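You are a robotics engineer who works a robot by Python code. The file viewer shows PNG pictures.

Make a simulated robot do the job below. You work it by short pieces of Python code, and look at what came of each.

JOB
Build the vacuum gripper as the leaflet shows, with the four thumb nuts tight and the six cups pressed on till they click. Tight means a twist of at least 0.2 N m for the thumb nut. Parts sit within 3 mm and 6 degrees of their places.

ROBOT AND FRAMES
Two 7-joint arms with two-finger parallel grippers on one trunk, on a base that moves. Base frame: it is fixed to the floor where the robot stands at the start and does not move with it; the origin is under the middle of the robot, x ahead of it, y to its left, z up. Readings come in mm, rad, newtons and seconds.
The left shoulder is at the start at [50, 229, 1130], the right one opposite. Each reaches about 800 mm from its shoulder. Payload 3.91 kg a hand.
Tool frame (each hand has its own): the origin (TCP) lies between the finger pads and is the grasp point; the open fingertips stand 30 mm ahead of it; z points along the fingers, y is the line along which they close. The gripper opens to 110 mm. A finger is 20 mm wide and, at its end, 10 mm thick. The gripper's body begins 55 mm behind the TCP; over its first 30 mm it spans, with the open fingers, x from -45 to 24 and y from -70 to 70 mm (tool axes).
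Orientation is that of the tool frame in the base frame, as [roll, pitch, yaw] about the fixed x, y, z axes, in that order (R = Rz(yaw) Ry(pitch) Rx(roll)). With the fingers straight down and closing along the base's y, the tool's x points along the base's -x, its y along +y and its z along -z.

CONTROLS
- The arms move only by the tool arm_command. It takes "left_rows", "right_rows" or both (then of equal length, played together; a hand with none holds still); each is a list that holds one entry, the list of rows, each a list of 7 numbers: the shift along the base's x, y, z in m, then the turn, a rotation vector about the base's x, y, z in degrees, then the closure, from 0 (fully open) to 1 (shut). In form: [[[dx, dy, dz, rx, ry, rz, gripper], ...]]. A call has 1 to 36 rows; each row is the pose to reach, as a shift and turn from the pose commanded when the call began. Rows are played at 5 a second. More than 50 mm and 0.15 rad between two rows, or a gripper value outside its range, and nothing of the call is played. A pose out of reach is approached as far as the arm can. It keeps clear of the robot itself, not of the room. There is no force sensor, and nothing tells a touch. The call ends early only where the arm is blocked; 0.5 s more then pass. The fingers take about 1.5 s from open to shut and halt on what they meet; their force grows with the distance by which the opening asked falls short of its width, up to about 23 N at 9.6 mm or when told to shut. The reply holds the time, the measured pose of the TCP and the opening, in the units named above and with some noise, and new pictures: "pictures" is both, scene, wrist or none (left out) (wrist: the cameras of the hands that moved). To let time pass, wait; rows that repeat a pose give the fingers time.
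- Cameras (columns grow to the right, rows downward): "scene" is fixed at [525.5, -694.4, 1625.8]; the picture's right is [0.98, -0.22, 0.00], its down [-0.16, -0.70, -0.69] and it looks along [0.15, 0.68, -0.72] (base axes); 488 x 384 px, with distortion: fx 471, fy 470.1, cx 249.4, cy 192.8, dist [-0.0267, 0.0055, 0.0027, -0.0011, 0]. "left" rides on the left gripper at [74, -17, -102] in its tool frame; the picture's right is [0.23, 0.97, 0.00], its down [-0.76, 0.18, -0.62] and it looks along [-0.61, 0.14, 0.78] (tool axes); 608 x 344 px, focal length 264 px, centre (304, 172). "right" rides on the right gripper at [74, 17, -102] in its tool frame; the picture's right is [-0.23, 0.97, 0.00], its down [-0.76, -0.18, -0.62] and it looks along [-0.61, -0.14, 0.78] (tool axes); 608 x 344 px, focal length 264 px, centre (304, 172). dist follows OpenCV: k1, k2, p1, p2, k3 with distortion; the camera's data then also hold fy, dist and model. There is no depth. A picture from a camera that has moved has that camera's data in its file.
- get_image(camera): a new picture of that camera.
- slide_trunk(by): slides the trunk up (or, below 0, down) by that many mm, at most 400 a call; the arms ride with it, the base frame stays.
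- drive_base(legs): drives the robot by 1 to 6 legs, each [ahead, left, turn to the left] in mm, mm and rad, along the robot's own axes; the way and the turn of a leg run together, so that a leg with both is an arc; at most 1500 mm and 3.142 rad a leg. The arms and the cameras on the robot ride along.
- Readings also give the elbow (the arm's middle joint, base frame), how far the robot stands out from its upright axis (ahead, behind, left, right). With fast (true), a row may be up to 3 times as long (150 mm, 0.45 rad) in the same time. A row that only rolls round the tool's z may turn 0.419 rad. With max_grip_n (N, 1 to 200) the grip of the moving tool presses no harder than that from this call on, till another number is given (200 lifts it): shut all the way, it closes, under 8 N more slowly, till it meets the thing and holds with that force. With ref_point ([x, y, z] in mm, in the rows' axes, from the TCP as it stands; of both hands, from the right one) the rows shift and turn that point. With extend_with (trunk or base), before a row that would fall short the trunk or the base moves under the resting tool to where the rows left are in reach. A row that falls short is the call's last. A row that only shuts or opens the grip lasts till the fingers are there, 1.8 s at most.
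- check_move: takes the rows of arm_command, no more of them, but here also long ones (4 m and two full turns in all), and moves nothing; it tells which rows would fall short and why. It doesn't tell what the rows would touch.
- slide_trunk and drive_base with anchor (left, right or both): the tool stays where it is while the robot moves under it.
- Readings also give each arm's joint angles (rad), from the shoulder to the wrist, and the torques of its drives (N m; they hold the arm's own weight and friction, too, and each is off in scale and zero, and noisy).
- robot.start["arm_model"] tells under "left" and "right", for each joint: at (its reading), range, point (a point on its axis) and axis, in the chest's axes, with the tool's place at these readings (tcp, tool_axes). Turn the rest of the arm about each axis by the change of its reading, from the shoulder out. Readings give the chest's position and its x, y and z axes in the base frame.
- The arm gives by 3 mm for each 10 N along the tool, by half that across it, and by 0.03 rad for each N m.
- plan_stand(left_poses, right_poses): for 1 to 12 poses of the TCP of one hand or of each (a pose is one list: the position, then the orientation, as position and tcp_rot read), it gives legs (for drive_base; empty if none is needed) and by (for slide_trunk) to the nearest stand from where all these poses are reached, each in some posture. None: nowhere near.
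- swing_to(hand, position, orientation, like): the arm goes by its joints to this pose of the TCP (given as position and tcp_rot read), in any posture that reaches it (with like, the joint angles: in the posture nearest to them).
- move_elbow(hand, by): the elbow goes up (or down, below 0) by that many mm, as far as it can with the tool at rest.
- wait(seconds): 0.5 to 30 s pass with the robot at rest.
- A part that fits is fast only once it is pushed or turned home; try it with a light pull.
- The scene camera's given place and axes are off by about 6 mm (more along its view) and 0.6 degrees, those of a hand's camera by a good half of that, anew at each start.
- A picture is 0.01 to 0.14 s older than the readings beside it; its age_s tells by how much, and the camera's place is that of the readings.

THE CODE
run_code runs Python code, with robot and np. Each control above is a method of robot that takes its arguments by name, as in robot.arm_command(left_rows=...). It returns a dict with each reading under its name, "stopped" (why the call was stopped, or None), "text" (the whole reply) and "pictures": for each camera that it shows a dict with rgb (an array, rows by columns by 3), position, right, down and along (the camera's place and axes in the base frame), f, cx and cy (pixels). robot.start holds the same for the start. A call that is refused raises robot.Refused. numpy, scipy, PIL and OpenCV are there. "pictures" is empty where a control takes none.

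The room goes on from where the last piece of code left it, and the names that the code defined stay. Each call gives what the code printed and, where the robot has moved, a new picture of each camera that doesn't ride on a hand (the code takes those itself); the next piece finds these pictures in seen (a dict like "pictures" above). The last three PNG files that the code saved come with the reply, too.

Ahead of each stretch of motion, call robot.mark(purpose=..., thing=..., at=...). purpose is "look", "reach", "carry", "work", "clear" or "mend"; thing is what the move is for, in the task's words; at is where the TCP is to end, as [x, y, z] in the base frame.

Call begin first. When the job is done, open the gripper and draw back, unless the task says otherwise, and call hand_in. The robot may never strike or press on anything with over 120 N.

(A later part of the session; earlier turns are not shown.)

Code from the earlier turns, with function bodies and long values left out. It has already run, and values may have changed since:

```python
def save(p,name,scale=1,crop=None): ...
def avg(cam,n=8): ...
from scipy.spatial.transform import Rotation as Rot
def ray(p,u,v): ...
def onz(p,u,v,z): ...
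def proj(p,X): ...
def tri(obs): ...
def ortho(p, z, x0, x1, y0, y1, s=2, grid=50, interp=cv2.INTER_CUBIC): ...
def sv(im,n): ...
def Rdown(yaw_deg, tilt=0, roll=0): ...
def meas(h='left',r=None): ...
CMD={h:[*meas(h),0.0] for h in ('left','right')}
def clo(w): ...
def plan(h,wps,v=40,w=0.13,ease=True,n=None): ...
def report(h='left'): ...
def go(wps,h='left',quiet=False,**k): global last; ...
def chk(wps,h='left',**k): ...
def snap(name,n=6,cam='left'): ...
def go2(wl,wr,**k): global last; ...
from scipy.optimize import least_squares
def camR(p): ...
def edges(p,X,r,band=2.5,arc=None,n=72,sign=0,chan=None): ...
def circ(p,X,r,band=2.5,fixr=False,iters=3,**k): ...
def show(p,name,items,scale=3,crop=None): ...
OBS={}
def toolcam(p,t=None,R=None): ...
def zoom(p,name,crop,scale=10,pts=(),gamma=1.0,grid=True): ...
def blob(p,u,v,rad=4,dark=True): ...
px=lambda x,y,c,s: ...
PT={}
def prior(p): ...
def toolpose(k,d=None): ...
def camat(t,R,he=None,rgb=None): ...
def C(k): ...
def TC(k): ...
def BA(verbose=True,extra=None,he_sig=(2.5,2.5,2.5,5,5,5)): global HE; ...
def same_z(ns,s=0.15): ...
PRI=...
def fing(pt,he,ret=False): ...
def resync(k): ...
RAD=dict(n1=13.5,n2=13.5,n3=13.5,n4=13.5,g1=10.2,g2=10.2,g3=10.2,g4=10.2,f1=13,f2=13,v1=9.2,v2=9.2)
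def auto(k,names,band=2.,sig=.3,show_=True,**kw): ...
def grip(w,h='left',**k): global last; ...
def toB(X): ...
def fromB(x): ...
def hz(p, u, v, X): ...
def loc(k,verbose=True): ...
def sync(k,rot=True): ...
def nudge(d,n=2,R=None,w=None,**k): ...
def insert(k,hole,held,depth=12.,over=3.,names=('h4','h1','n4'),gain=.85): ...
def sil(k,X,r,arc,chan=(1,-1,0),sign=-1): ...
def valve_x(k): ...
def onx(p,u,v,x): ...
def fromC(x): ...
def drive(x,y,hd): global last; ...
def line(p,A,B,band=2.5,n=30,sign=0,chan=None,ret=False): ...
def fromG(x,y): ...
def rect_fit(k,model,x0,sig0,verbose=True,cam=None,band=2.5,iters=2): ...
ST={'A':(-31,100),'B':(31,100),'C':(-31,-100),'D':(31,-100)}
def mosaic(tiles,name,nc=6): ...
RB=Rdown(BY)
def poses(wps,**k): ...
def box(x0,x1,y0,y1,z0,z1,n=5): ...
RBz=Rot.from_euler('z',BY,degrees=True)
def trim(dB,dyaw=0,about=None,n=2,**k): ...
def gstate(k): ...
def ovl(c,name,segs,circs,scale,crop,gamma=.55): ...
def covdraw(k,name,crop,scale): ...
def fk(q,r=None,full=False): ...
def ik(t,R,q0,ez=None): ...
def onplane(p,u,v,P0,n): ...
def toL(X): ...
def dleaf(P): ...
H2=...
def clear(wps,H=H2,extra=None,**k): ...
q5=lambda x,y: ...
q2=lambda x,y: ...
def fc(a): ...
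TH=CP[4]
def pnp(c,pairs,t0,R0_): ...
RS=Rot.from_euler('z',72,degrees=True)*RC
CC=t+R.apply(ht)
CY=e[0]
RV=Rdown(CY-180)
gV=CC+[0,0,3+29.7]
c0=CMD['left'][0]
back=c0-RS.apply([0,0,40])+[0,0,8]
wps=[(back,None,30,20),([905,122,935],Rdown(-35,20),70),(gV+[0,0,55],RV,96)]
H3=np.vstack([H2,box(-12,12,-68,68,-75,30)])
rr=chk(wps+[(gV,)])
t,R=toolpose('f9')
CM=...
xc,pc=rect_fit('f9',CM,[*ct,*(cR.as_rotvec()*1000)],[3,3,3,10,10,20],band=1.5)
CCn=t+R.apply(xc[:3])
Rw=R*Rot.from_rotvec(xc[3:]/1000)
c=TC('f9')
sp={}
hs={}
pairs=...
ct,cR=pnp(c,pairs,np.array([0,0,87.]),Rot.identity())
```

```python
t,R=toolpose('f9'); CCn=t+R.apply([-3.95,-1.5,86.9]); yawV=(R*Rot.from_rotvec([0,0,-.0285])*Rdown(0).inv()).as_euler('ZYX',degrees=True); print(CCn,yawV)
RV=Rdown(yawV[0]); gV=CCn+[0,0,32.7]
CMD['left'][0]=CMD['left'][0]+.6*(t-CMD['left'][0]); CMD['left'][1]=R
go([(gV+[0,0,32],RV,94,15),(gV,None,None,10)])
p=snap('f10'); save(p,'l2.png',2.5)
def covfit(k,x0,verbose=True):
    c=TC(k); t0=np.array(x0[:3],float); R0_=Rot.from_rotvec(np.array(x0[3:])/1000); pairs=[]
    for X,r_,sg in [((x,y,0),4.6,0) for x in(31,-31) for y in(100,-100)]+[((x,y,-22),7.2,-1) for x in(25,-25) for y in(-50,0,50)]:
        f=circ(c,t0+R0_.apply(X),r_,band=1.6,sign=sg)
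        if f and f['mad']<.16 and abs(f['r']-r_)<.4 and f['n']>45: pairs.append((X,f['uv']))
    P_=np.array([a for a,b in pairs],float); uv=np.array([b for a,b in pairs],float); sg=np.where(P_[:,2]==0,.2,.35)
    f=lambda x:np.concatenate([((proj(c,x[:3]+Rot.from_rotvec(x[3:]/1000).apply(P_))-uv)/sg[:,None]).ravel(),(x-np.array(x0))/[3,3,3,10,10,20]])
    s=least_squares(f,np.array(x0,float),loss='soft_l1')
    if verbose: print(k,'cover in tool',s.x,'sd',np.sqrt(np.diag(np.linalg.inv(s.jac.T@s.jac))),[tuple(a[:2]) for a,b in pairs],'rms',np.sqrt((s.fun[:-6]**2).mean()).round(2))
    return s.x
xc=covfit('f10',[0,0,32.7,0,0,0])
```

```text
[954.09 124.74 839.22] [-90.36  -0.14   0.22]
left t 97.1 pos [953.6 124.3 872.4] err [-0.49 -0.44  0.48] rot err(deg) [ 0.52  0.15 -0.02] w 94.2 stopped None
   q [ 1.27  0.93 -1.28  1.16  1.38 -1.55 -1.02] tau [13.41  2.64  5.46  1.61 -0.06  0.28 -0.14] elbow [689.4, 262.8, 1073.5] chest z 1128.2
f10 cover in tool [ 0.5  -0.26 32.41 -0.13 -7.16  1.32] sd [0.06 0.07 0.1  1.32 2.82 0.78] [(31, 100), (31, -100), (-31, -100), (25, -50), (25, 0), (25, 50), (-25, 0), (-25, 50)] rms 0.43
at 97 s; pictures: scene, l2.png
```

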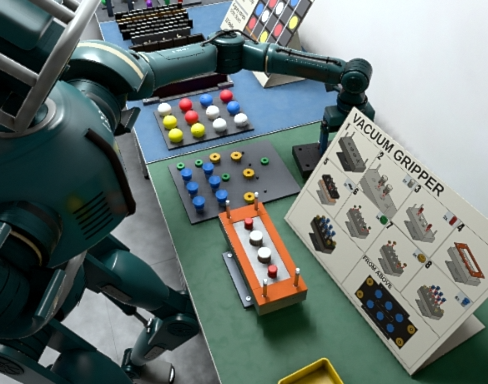

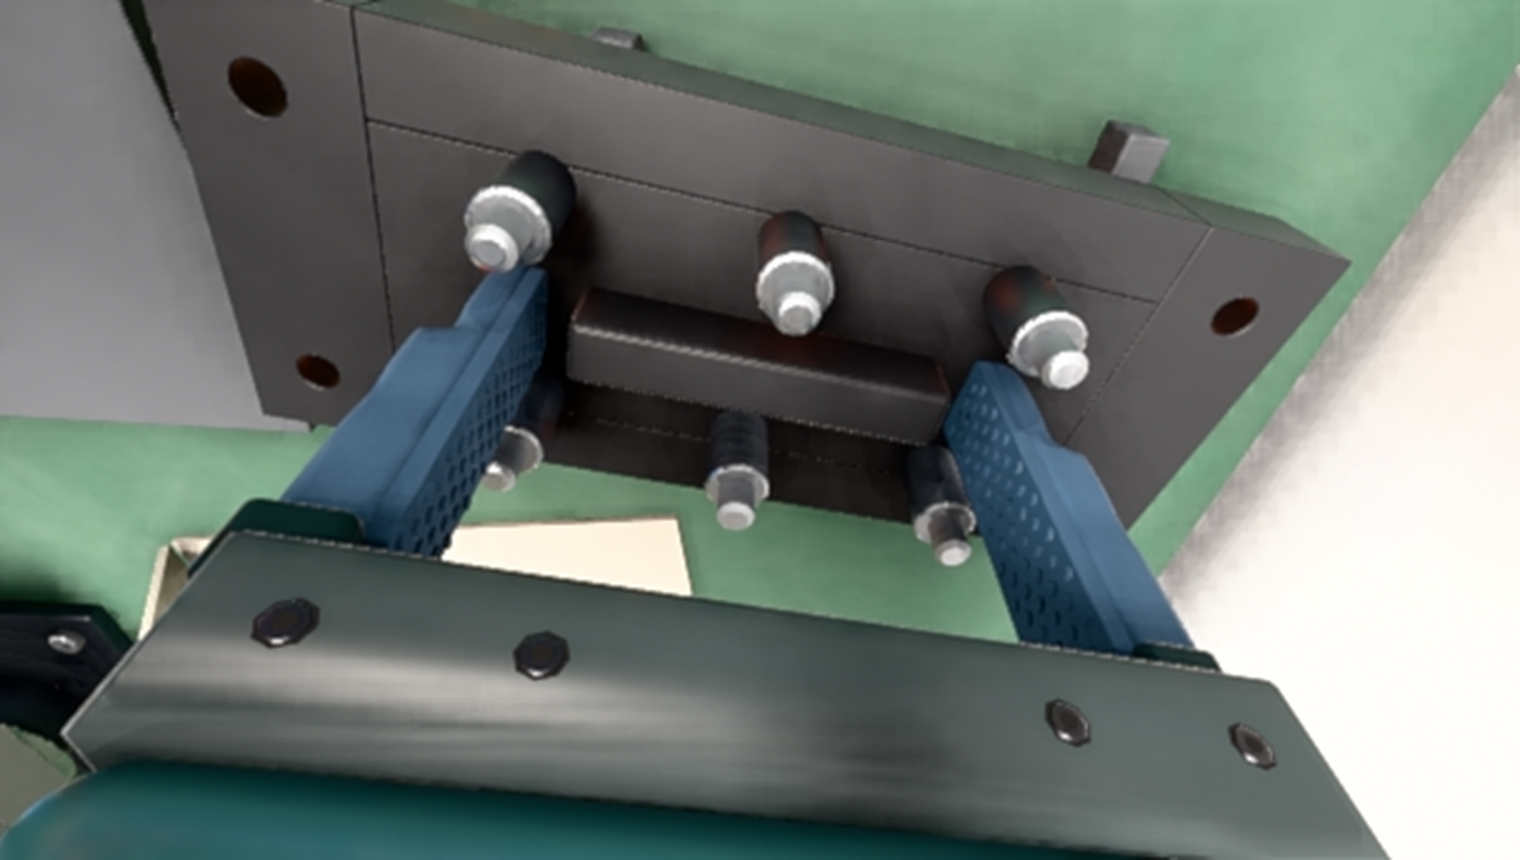

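```python
CMD['left'][1]=Rot.from_rotvec(np.radians([.25,.05,0]))*CMD['left'][1]
grip(0); snap('f11'); xc=covfit('f11',xc)
cpts=box(-48,48,-116,116,32,58,6)
tg=fromB([0,0,51.5+TH+9])-RB.apply(xc[:3]); print(tg)
wps=[(gV+[0,0,25],None,None,12),([900,128,955],None,None,30),([770,125,1015],Rdown(-88),None,35),([665,65,1022],Rdown(-55),None,30),([650,-50,1022],Rdown(-15),None,30),(tg+[0,0,22],RB,None,30),(tg,None,None,9)]
o=clear(wps,H=H3,extra=cpts,w=.1); rr=chk(wps,w=.1)
```

```text
left t 98.2 pos [953.7 124.7 872.1] err [-0.39 -0.04  0.18] rot err(deg) [ 0.15 -0.02  0.03] w 79.9 stopped None
   q [ 1.27  0.93 -1.28  1.15  1.38 -1.55 -1.02] tau [13.12  2.81  5.59  1.88  0.    0.18 -0.19] elbow [689.4, 262.8, 1073.5] chest z 1128.2
f11 cover in tool [ 0.21 -0.08 32.02 -1.18 -4.05  1.32] sd [0.06 0.07 0.11 1.43 2.79 0.8 ] [(31, 100), (31, -100), (-31, -100), (25, -50), (25, 0), (25, 50), (-25, 0), (-25, 50)] rms 0.64
[ 671.11 -157.13  997.85]
(hand-leaflet, forearm axis-leaflet, wall, lowest z, ik err): [(65, 120, 40, 817, 0), (66, 121, 40, 828, 0), (65, 122, 42, 841, 0), (63, 124, 62, 862, 0), (63, 132, 82, 884, 0), (64, 144, 106, 902, 0), (64, 159, 138, 917, 0), (68, 180, 169, 932, 0), (79, 205, 201, 946, 0), (81, 226, 230, 957, 0), (81, 234, 251, 958, 0), (84, 243, 267, 959, 0), (89, 254, 283, 960, 0), (97, 266, 301, 962, 0), (106, 278, 320, 963, 0), (111, 286, 333, 964, 0), (111, 286, 340, 964, 0), (109, 285, 347, 964, 0), (109, 282, 356, 964, 0), (110, 278, 366, 964, 0), (112, 273, 377, 964, 0), (116, 267, 389, 964, 0), (118, 258, 400, 963, 0), (118, 244, 408, 963, 0), (119, 231, 416, 962, 0), (123, 220, 426, 962, 0), (128, 213, 431, 959, 0), (124, 210, 431, 950, 0), (120, 208, 431, 942, 0), (118, 208, 431, 939, 0)]
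q end [ 1.58  0.49 -1.38  1.99  1.66 -1.75  2.  ]
30 rows: every row is in reach
at 98 s; pictures: scene
```

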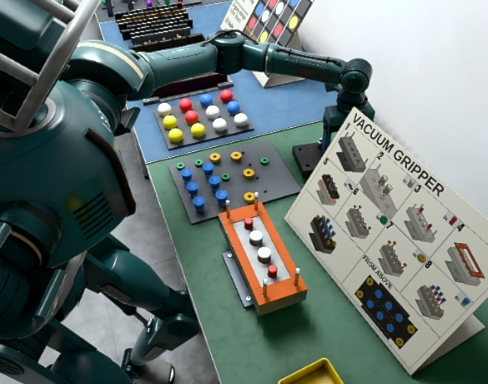

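```python
robot.mark(purpose='carry',thing='cover',at=list(tg))
go(wps,w=.1); p=snap('f12'); save(p,'l2.png',2.5); xc=covfit('f12',xc)
```

```text
left t 104.5 pos [ 671.4 -156.3  995.7] err [ 0.29  0.83 -2.15] rot err(deg) [ 0.    0.23 -0.1 ] w 79.9 stopped None
   q [ 1.62  0.5  -1.42  1.99  1.69 -1.71  1.99] tau [13.45  0.84  6.72  0.38 -0.03  0.28 -0.14] elbow [732.3, 130.8, 1141.8] chest z 1124.1
f12 cover in tool [ 0.01 -0.1  31.83 -3.89 -7.82 -0.11] sd [0.06 0.08 0.11 1.51 3.08 0.82] [(31, 100), (31, -100), (-31, -100), (25, -50), (25, 0), (-25, 0), (-25, 50)] rms 0.75
at 105 s; pictures: scene, l2.png
```

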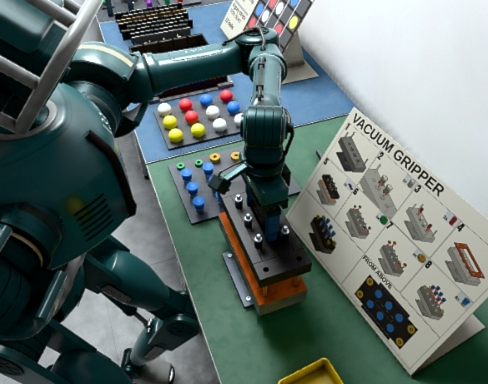

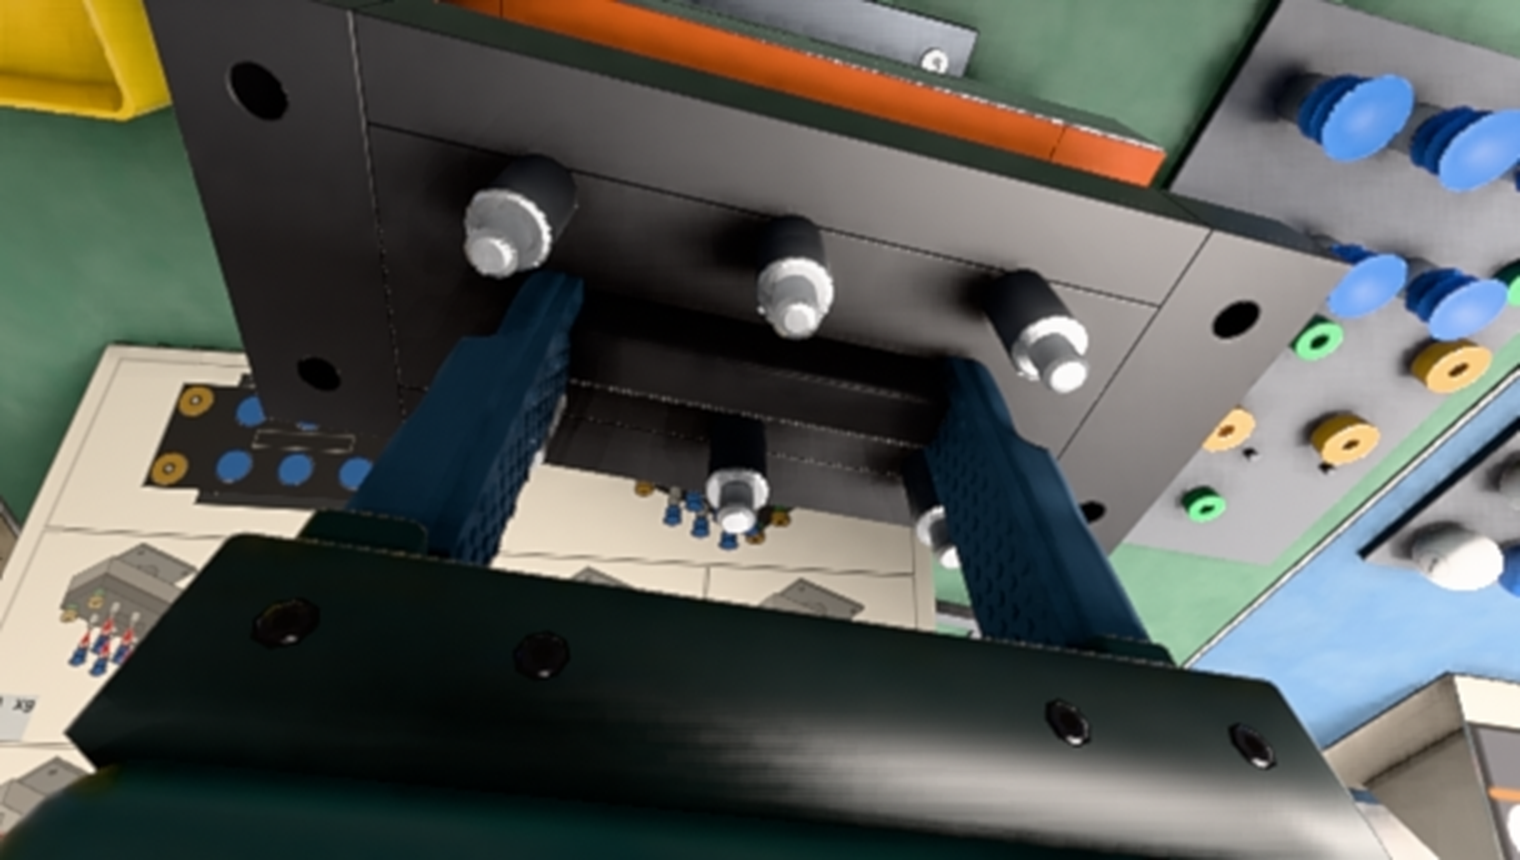

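```python
def covstate(k,xc):
    auto(k,['sc2','g3','g4','n2','n1'],show_=False); loc(k); c=C(k)
    print('block near edge',line(c,fromB([-48,-30,0]),fromB([-48,110,0]),band=1.5),'gasket',line(c,fromB([-48,-30,2.5]),fromB([-48,110,2.5]),band=1.5,sign=-1,chan=(1,0,-1)))
    t,R=toolpose(k); Rg=Rot.from_rotvec(xc[3:]/1000)
    H_=np.array([toB(t+R.apply(xc[:3]+Rg.apply([-x,y,TH]))) for x,y in ST.values()]); S_=np.array([toB(PT['s'+n]) for n in ST]); print('hole bottom - stud tip\n',H_-S_); return H_-S_
D=covstate('f12',xc); zoom(C('f12'),'l.png',(340,10,480,90),10)
```

```text
loc f12 [ 0.02 -0.51  0.14  0.05 -0.24  0.16] res px [-0.2 -0.1  0.1 -0.1  0.   0.1  0.1  0.1 -0.1 -0. ]
block near edge (array([-0.54, -0.07]), 0.14, 30) gasket (array([-0.21, -1.03]), 0.06, 30)
hole bottom - stud tip
 [[ 0.3  -0.03  7.93]
 [ 0.54 -0.09  8.24]
 [ 0.27  0.16  7.  ]
 [ 0.16  0.05  7.32]]
at 105 s; pictures: l.png
```

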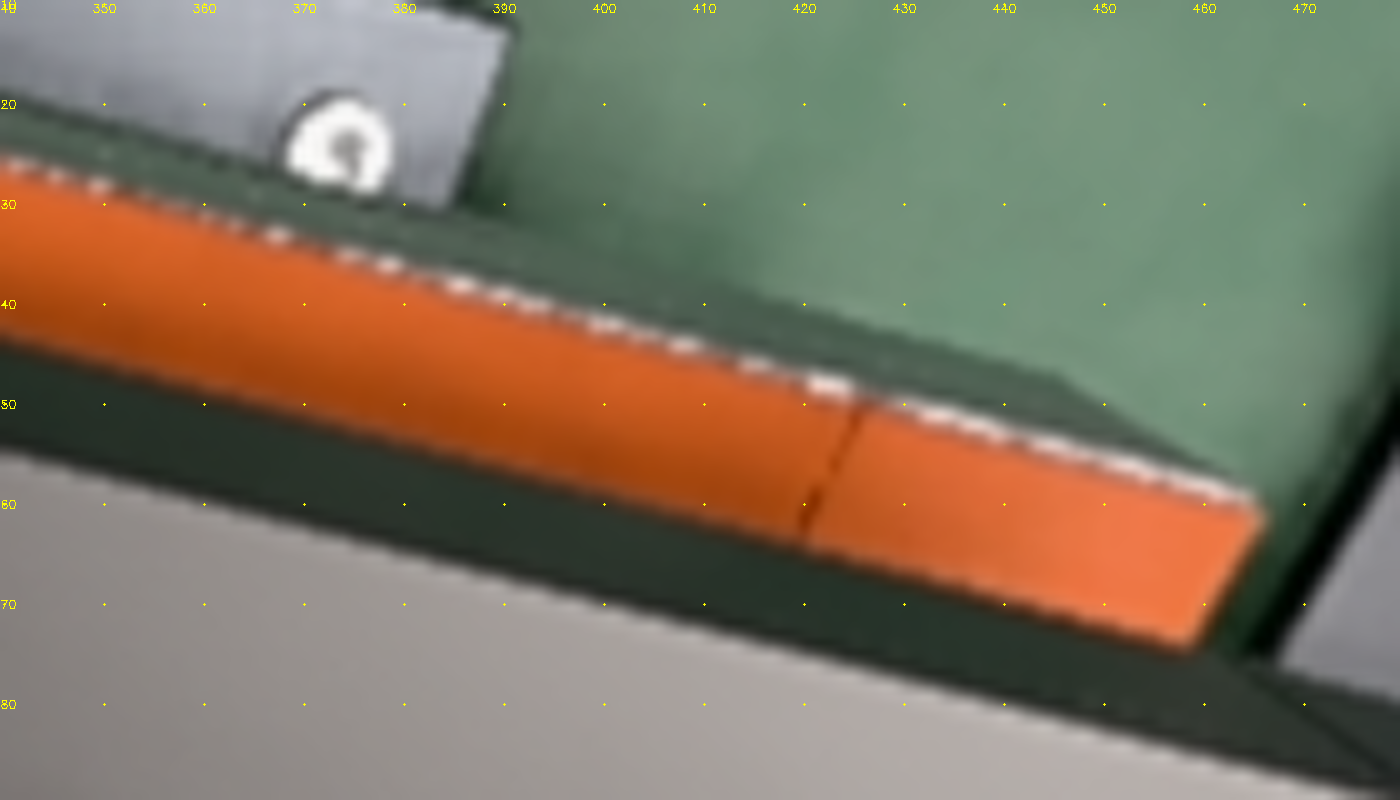

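```python
trim([-.25,0,-5.5],n=3); snap('f13'); xc=covfit('f13',xc); D=covstate('f13',xc)
```

```text
left t 105.5 pos [ 672.1 -157.7  991.2] err [ 1.24 -0.53 -1.15] rot err(deg) [ 0.02  0.12 -0.1 ] w 79.9 stopped None
   q [ 1.61  0.5  -1.43  1.99  1.68 -1.71  1.99] tau [13.28  0.7   7.07  0.26 -0.07  0.21 -0.22] elbow [736.8, 130.6, 1138.8] chest z 1124.1
f13 cover in tool [-0.01 -0.12 31.84 -4.33 -8.4  -0.31] sd [0.06 0.07 0.11 1.42 2.94 0.78] [(31, 100), (31, -100), (-31, -100), (25, -50), (25, 0), (25, 50), (-25, 0), (-25, 50)] rms 0.79
loc f13 [-0.32 -0.15 -0.11 -0.27  0.12  0.46] res px [-0.1 -0.1  0.1 -0.1  0.3 -0.   0.  -0.  -0.3  0.1]
block near edge (array([-0.76, -0.33]), 0.09, 30) gasket (array([-0.55, -1.1 ]), 0.05, 30)
hole bottom - stud tip
 [[ 0.39 -0.9   3.4 ]
 [ 0.63 -0.97  3.8 ]
 [ 0.35 -0.71  2.4 ]
 [ 0.24 -0.82  2.81]]
at 105 s; pictures: scene
```

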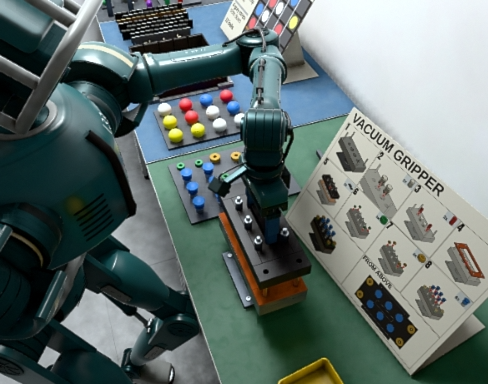

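```python
robot.mark(purpose='work',thing='cover',at=list(fromB([0,0,2.5+TH+32])))
p1=CMD['left'][0]+RBz.apply([-.25,.65,0])
go([(p1+[0,0,-1.5],None,None,.8),(p1+[0,0,-11],None,None,3)],ease=False)
snap('f14'); xc=covfit('f14',xc); D=covstate('f14',xc); zoom(avg('scene',4),'s2.png',(215,190,320,320),8,grid=False)
```

```text
left t 106.9 pos [ 670.5 -156.6  980.4] err [-0.02 -0.04 -0.95] rot err(deg) [ 0.    0.23 -0.1 ] w 79.9 stopped None
   q [ 1.59  0.5  -1.44  2.    1.65 -1.69  1.99] tau [14.15 -0.54  7.01  0.52 -0.06  0.28 -0.09] elbow [734.1, 131.4, 1134.9] chest z 1124.1
f14 cover in tool [-0.03 -0.14 31.8  -4.75 -9.6  -0.38] sd [0.06 0.07 0.11 1.38 2.83 0.75] [(31, 100), (31, -100), (-31, -100), (25, -50), (25, 0), (25, 50), (-25, 0)] rms 0.45
loc f14 [ 0.07 -0.75 -0.01 -0.34 -0.34 -0.51] res px [-0.2 -0.2  0.1  0.   0.1  0.2  0.1 -0.  -0.3  0.1]
block near edge (array([-0.59, -0.26]), 0.12, 30) gasket (array([-0.34, -1.13]), 0.05, 30)
hole bottom - stud tip
 [[ 0.4  -0.08 -8.53]
 [ 0.64 -0.17 -8.15]
 [ 0.26  0.12 -9.61]
 [ 0.15 -0.02 -9.23]]
at 107 s; pictures: scene, s2.png
```

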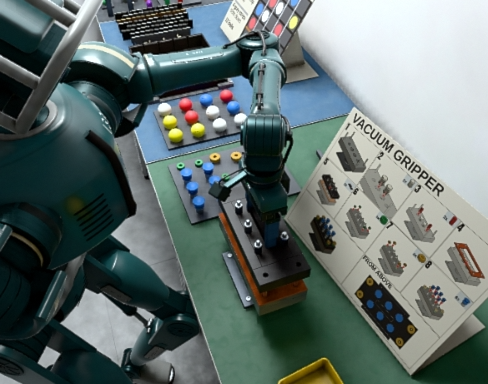

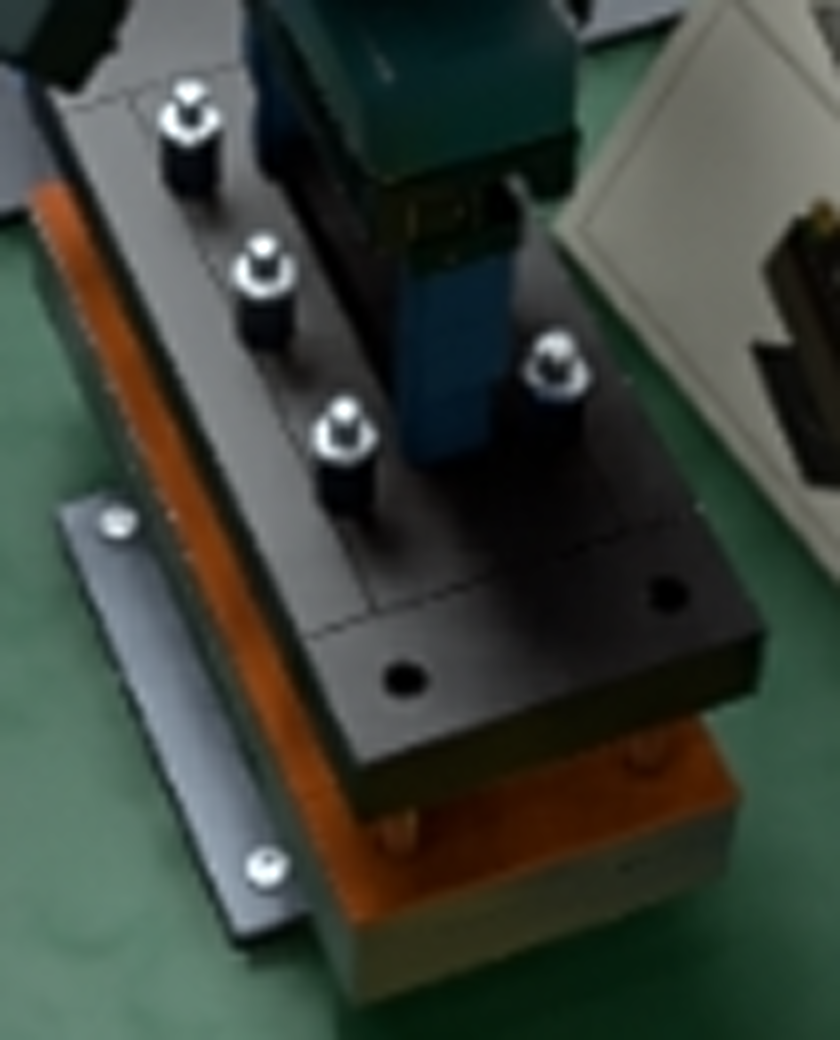

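```python
c0=CMD['left'][0]
go([([c0[0]-.2,c0[1],946],None,None,8),([c0[0]-.2,c0[1],934],None,None,4)])
p=snap('f15'); save(p,'l2.png',2.5); xc=covfit('f15',xc); D=covstate('f15',xc); zoom(avg('scene',4),'s2.png',(215,190,320,320),8,grid=False)
t,R=toolpose('f15'); print('cover top above block',toB(t+R.apply(xc[:3])))
```

```text
left t 109.0 pos [ 670.7 -157.6  940.5] err [ 0.38 -1.04  6.5 ] rot err(deg) [-0.17  0.15 -0.1 ] w 79.9 stopped None
   q [ 1.52  0.51 -1.49  2.01  1.55 -1.63  1.99] tau [ 8.25 -1.2   1.94  1.58  0.    0.52 -0.05] elbow [736.1, 134.0, 1112.3] chest z 1124.3
f15 cover in tool [-0.07 -0.07 31.89 -5.58 -6.58 -1.  ] sd [0.18 0.1  0.24 3.03 5.13 1.98] [(31, 100), (25, -50), (25, 0), (25, 50), (-25, 0), (-25, 50)] rms 0.62
n1 not seen
loc f15 [-0.1   0.12  0.04  0.02  0.15 -0.2 ] res px [ 0.  -0.   0.1  0.   0.  -0.  -0.2  0. ]
block near edge (array([-0.58, -0.81]), 0.08, 30) gasket (array([0.67, 0.89]), 0.15, 30)
hole bottom - stud tip
 [[ -0.31  -0.06 -47.9 ]
 [ -0.07  -0.07 -47.67]
 [ -0.17   0.13 -48.54]
 [ -0.27   0.08 -48.29]]
cover top above block [-0.08  0.14 28.25]
at 109 s; pictures: scene, l2.png, s2.png
```

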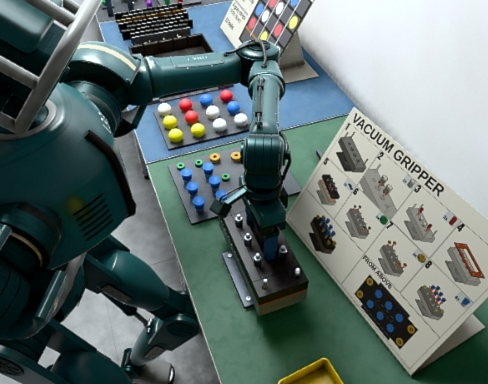

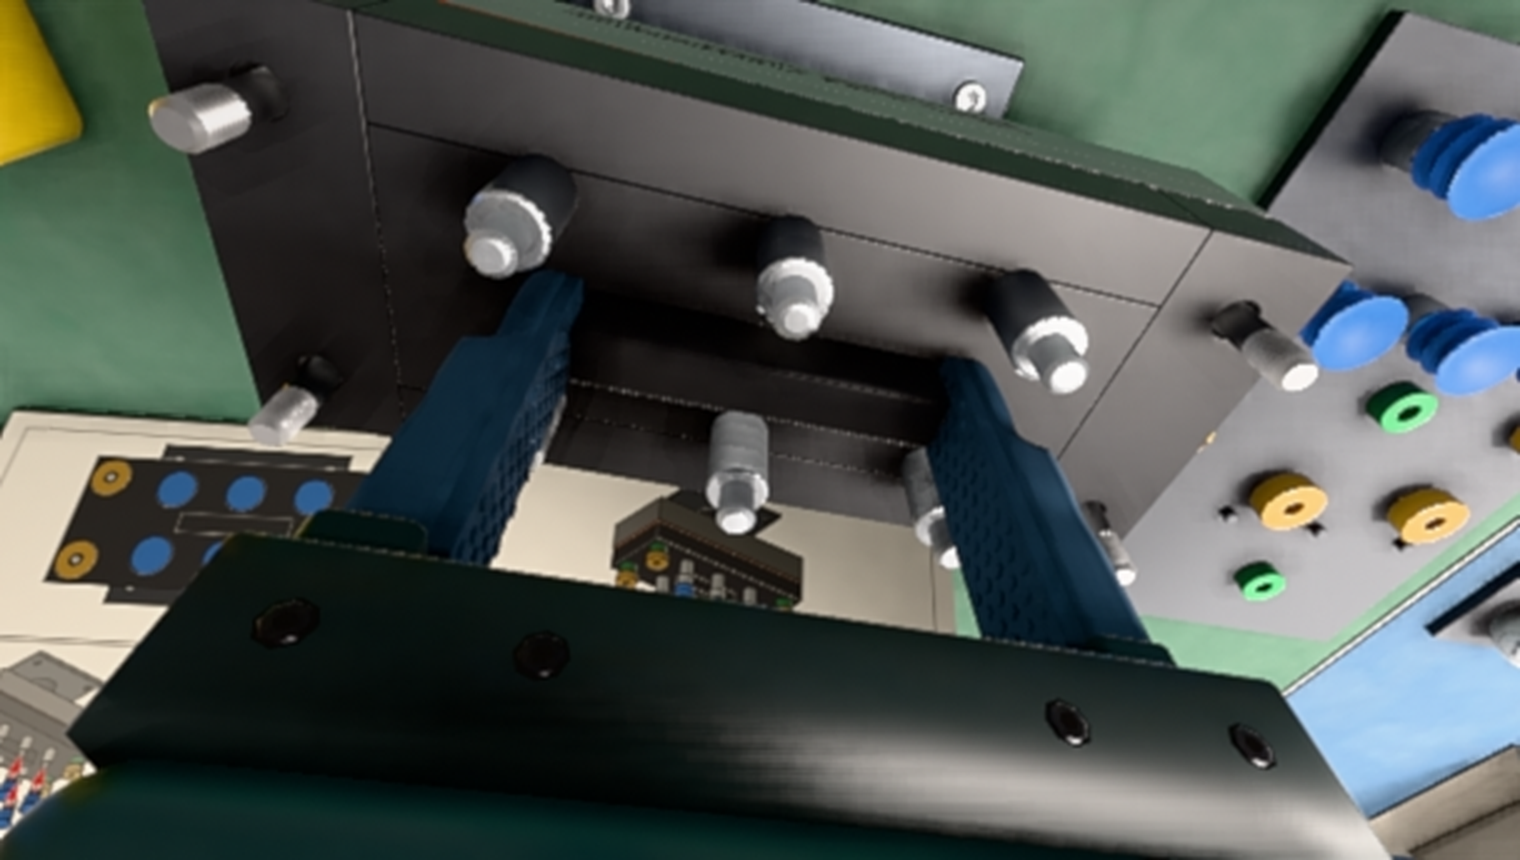

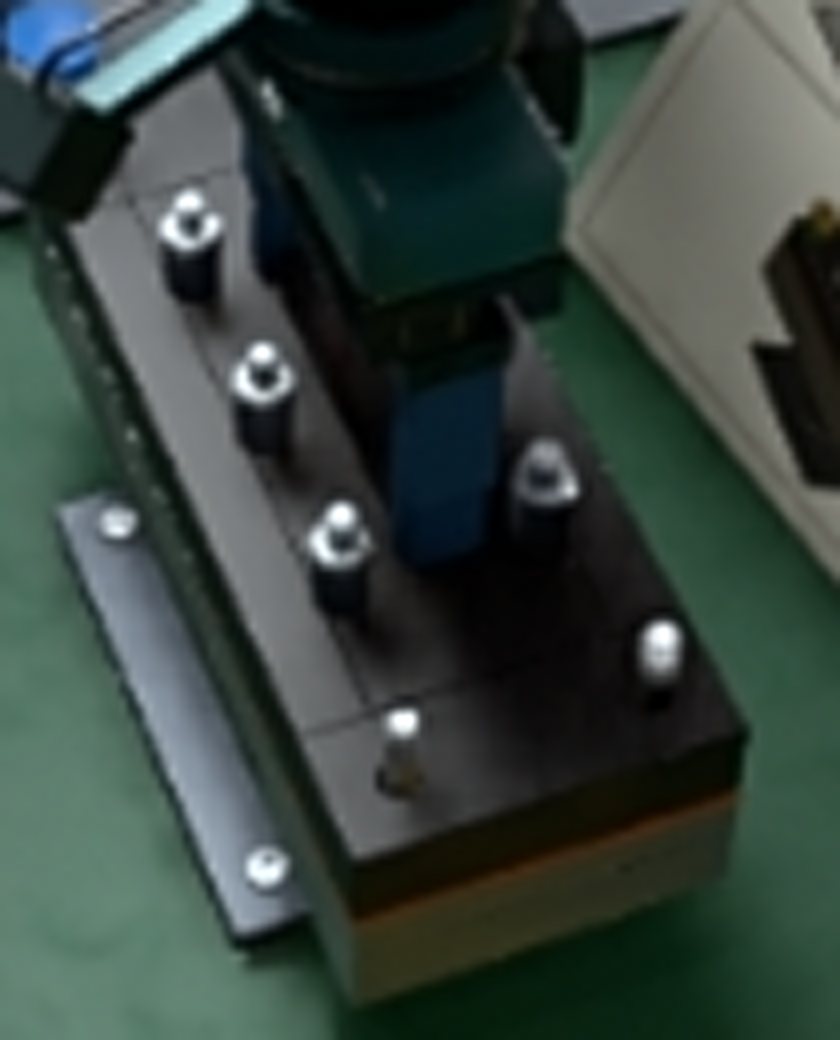

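```python
CT=28.25
cups={'a4':dict(k1=(1262,157),k2=(1381,187),k4=(1171,294),k5=(1280,317),k6=(1381,339)),
      'd3':dict(k1=(1346,122),k4=(1220,306),k5=(1352,337)),
      'f12':dict(k1=(1368,117),k5=(1470,309)),
      'L0':dict(k1=(247*1.25,233*1.25),k2=(315*1.25,235*1.25))}
for k,d in cups.items():
    for n,(u_,v_) in d.items():
        f=circ(C(k),onz(C(k),u_/2.5,v_/2.5,852),14.5,band=3,sign=-1,chan=(1,1,0)); print(k,n,f['X'],round(f['r'],2),round(f['mad'],2),f['n'])
        if f['mad']<.25: OBS[k,n]=(f['uv'],.5)
KN=['k%d'%i for i in range(1,7)]; PRI.append(same_z(KN,.1))
BA(False); print({n:PT[n] for n in KN+['g1','g2','g3','g4','n1','n2','n3','n4'] if n in PT})
print('g1',onz(C('L0'),*OBS['L0','g1'][0],PT['g2'][2]))
zoom(C('a4'),'l.png',(430,20,608,175),8); zoom(C('d3'),'l2.png',(440,10,608,175),8)
```

```text
a4 k1 [575.68  27.84 852.  ] 13.7 0.07 69
a4 k2 [568.18  75.36 852.  ] 13.62 0.07 60
a4 k4 [627.95  35.91 852.  ] 13.6 0.06 56
a4 k5 [620.59  83.36 852.  ] 13.72 0.09 56
a4 k6 [613.38 131.13 852.  ] 13.96 0.13 57
d3 k1 [576.41  27.11 852.  ] 13.51 0.1 72
d3 k4 [628.26  35.21 852.  ] 13.61 0.08 53
d3 k5 [621.02  82.32 852.  ] 13.65 0.14 57
f12 k1 [576.46  26.69 852.  ] 13.67 0.11 61
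f12 k5 [614.16 129.85 852.  ] 13.89 0.13 57
L0 k1 [570.88  40.09 852.  ] 13.95 0.12 72
L0 k2 [562.73  87.79 852.  ] 13.41 0.29 72
HE [ 3.35 -0.99  4.48  0.97 -3.31  0.22] sd [0.28 0.18 1.09 0.79 1.1  0.7 ] cost 467.5 dof 326
f12 [ 0.05 -0.41 -0.02  0.1  -0.39  0.33] rms 10.8 [('k5', array([-39.5,  -8.5]))]
{'k1': array([575.78,  34.64, 843.28]), 'k4': array([630.08,  43.13, 843.28]), 'k5': array([622.69,  93.3 , 843.28]), 'g2': array([597.41, 189.43, 818.4 ]), 'g3': array([653.83, 123.79, 818.36]), 'g4': array([762.33, 159.2 , 818.35]), 'n1': array([640.23, 196.55, 822.18]), 'n2': array([694.33, 189.39, 822.17]), 'n3': array([711.23, 120.26, 822.11]), 'n4': array([695.52,  40.99, 822.2 ])}
g1 [551.4  187.88 818.4 ]
at 109 s; pictures: l.png, l2.png
```

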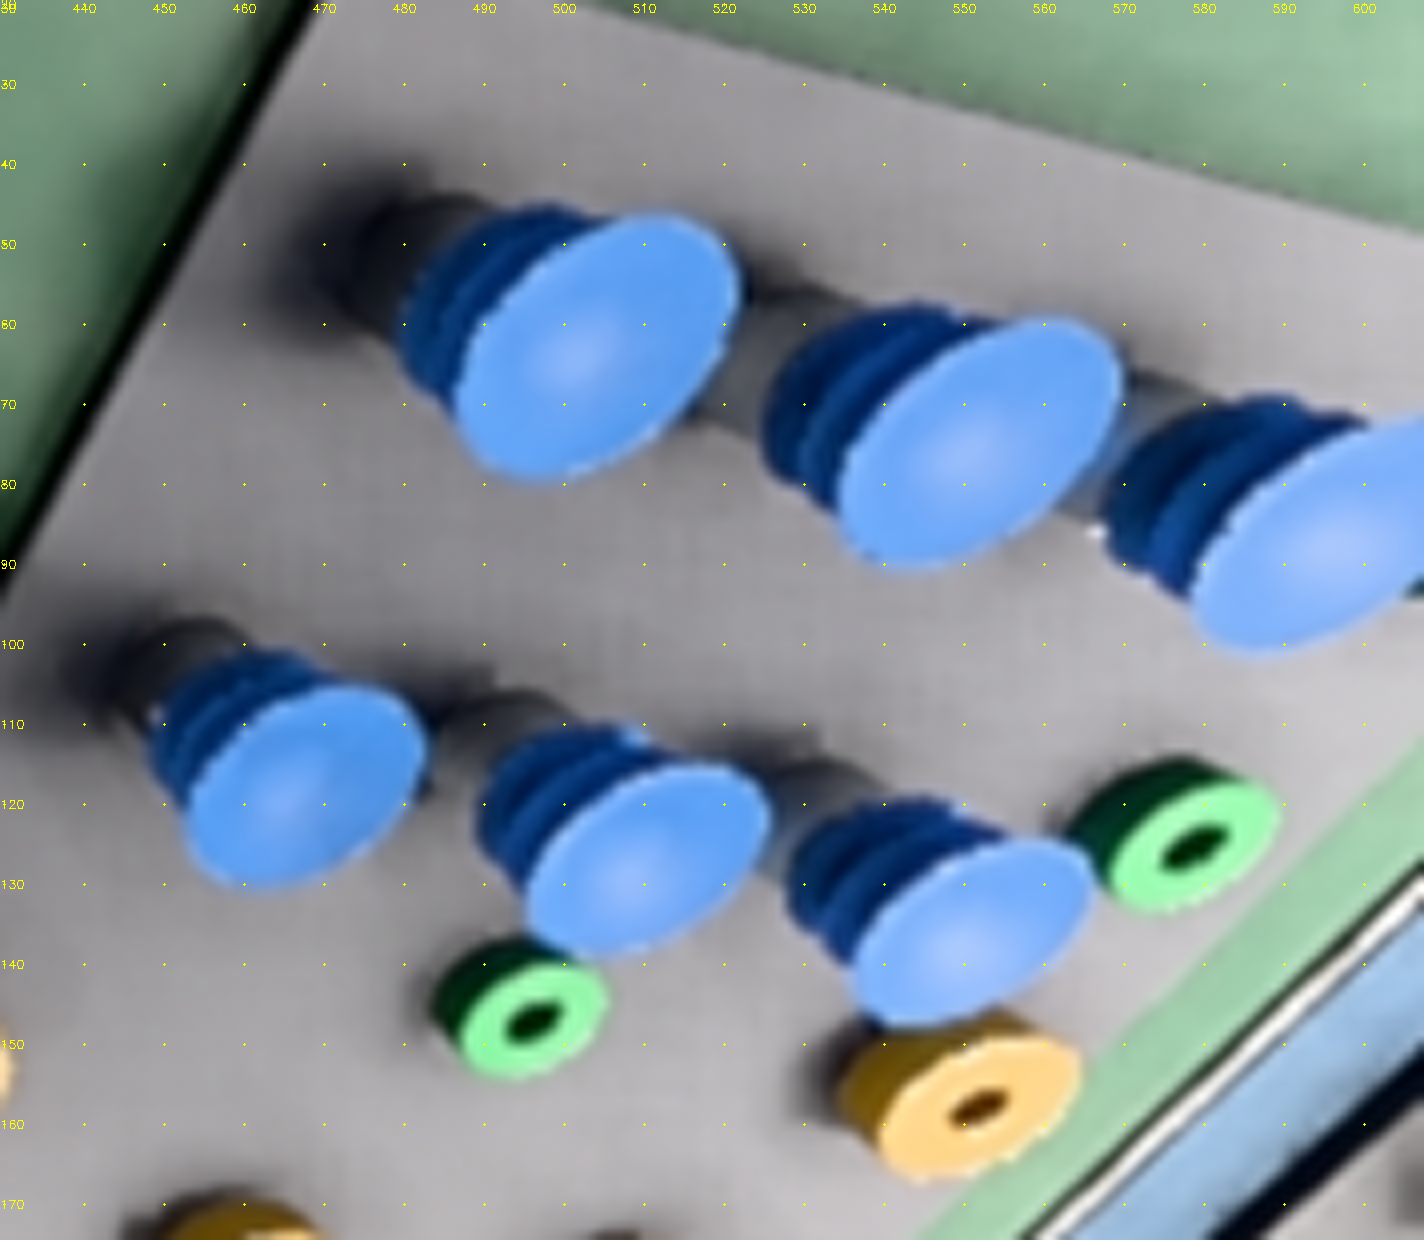

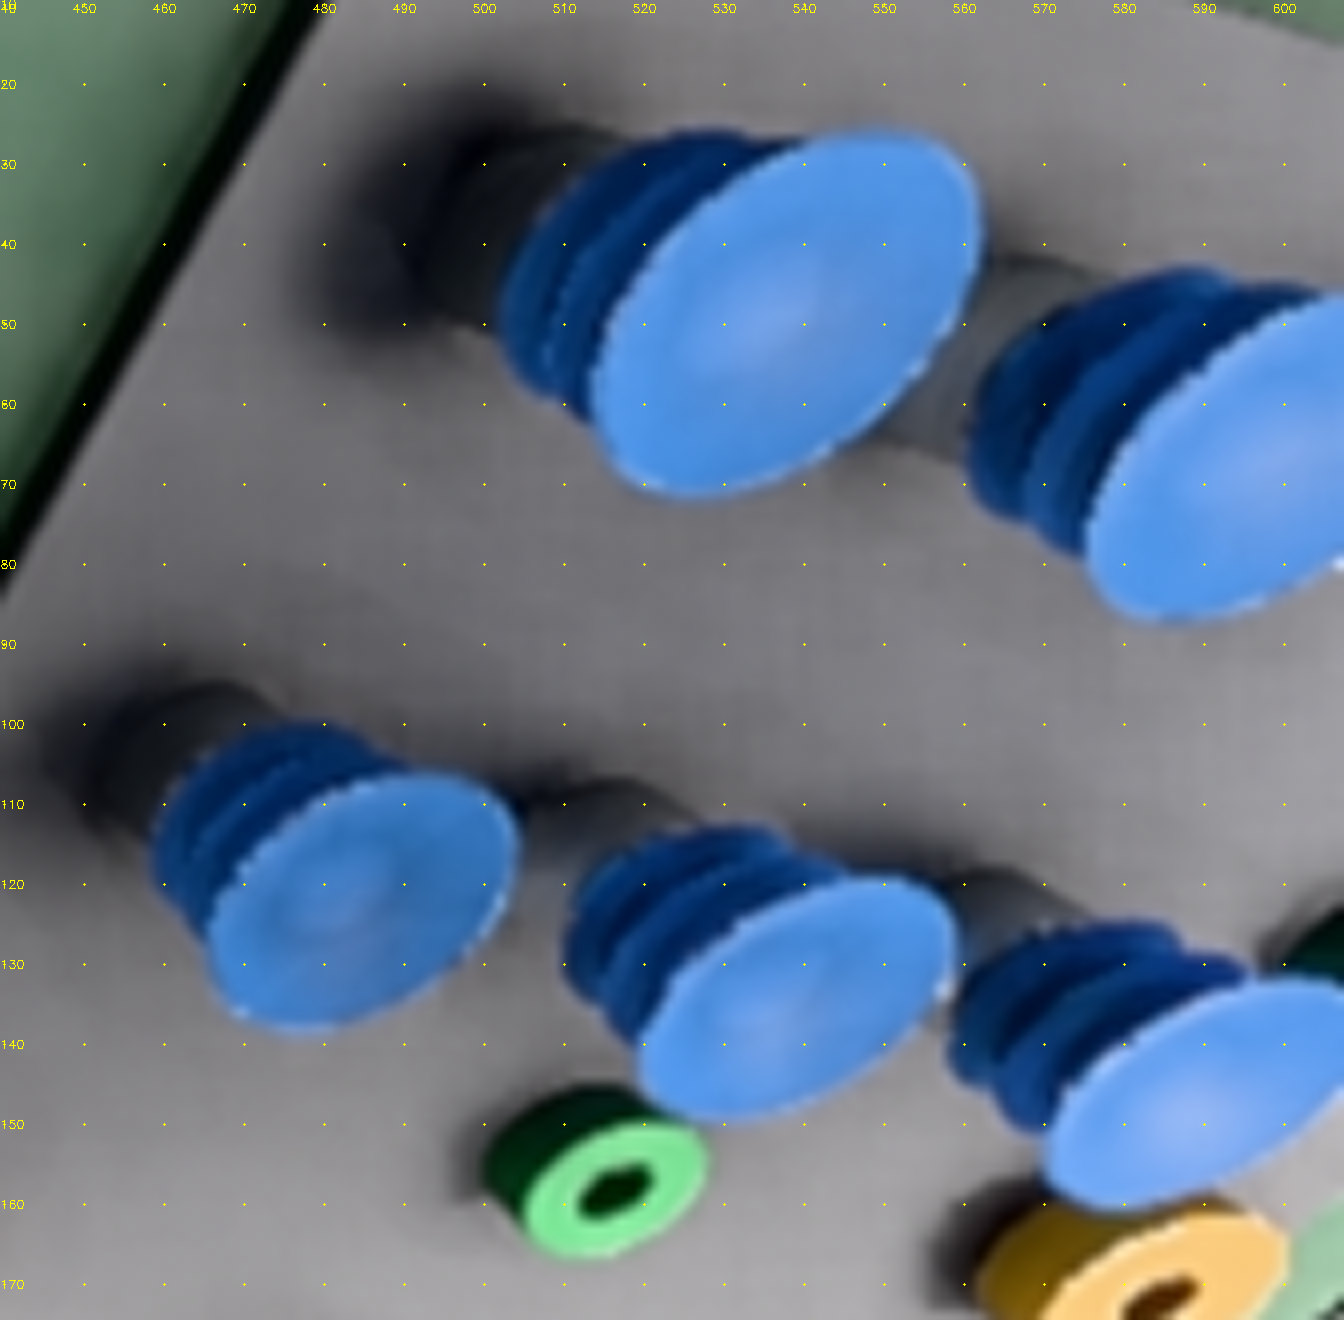

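```python
OBS['f12','k6']=OBS.pop(('f12','k5')); BA(False)
PT['k2']=onz(C('a4'),*OBS['a4','k2'][0],PT['k1'][2]); PT['k3']=2*PT['k2']-PT['k1']; PT['g1']=onz(C('L0'),*OBS['L0','g1'][0],PT['g2'][2])
for n in KN: RAD[n]=14.2
print({n:PT[n] for n in KN})
robot.mark(purpose='clear',thing='cover',at=[671,-157,990])
go([(CMD['left'][0]+[0,0,6],None,90)],n=3,quiet=True)
go([([671,-157,975],None,None,25),([680,-110,995],None,50)])
robot.mark(purpose='reach',thing='spacer',at=list(PT['g4']+[0,0,22]))
drive(190,-200,-0.15); p=snap('g0'); save(p,'l.png',2.5)
```

```text
HE [ 3.33 -0.99  4.49  0.99 -3.28  0.23] sd [0.28 0.18 1.09 0.79 1.09 0.7 ] cost 94.1 dof 326
{'k1': array([575.8 ,  34.65, 843.26]), 'k2': array([568.  ,  84.  , 843.26]), 'k3': array([560.2 , 133.34, 843.26]), 'k4': array([630.08,  43.08, 843.26]), 'k5': array([622.48,  92.39, 843.26]), 'k6': array([614.83, 141.57, 843.26])}
left t 111.7 pos [ 679.6 -111.1  995.2] err [-0.4 -1.1  0.2] rot err(deg) [-0.03 -0.06 -0.22] w 50.1 stopped None
   q [ 1.61  0.66 -1.41  2.09  1.69 -1.71  1.94] tau [11.89  0.38  5.31  0.49  0.11  0.11 -0.1 ] elbow [725.5, 182.6, 1137.8] chest z 1124.2
t: 113.7
left_position: [567.1, -140.5, 994.8]
left_tcp_rot: [-3.141, 0.0, -2.797]
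left_width: 50.1
left_joint angles: [1.613, 0.658, -1.41, 2.094, 1.695, -1.716, 1.936]
left_joint torques: [11.75, 0.18, 5.27, 0.34, -0.05, 0.18, -0.14]
left_elbow: [554.2, 159.7, 1141.6]
right_position: [399.9, -675.1, 1000.8]
right_tcp_rot: [-3.139, 0.003, 2.508]
right_width: 110.0
right_joint angles: [2.028, 1.808, -1.714, 2.187, -1.484, 1.876, -2.253]
right_joint torques: [3.68, -5.01, 5.89, 0.1, 0.08, 0.01, -0.04]
right_elbow: [118.5, -730.5, 1096.9]
trunk travel left (down, up): [-344.0, 159.0]
robot x, y, heading: [188.8, -204.3, -0.145]
stands out: [411.0, 295.0, 465.0, 594.0]
chest position: [193.1, -199.1, 1124.0]
chest axes: [[0.9897, -0.1432, 0.0002], [0.1432, 0.9897, 0.0003], [-0.0002, -0.0002, 1.0]]
at 114 s; pictures: scene, l.png
```

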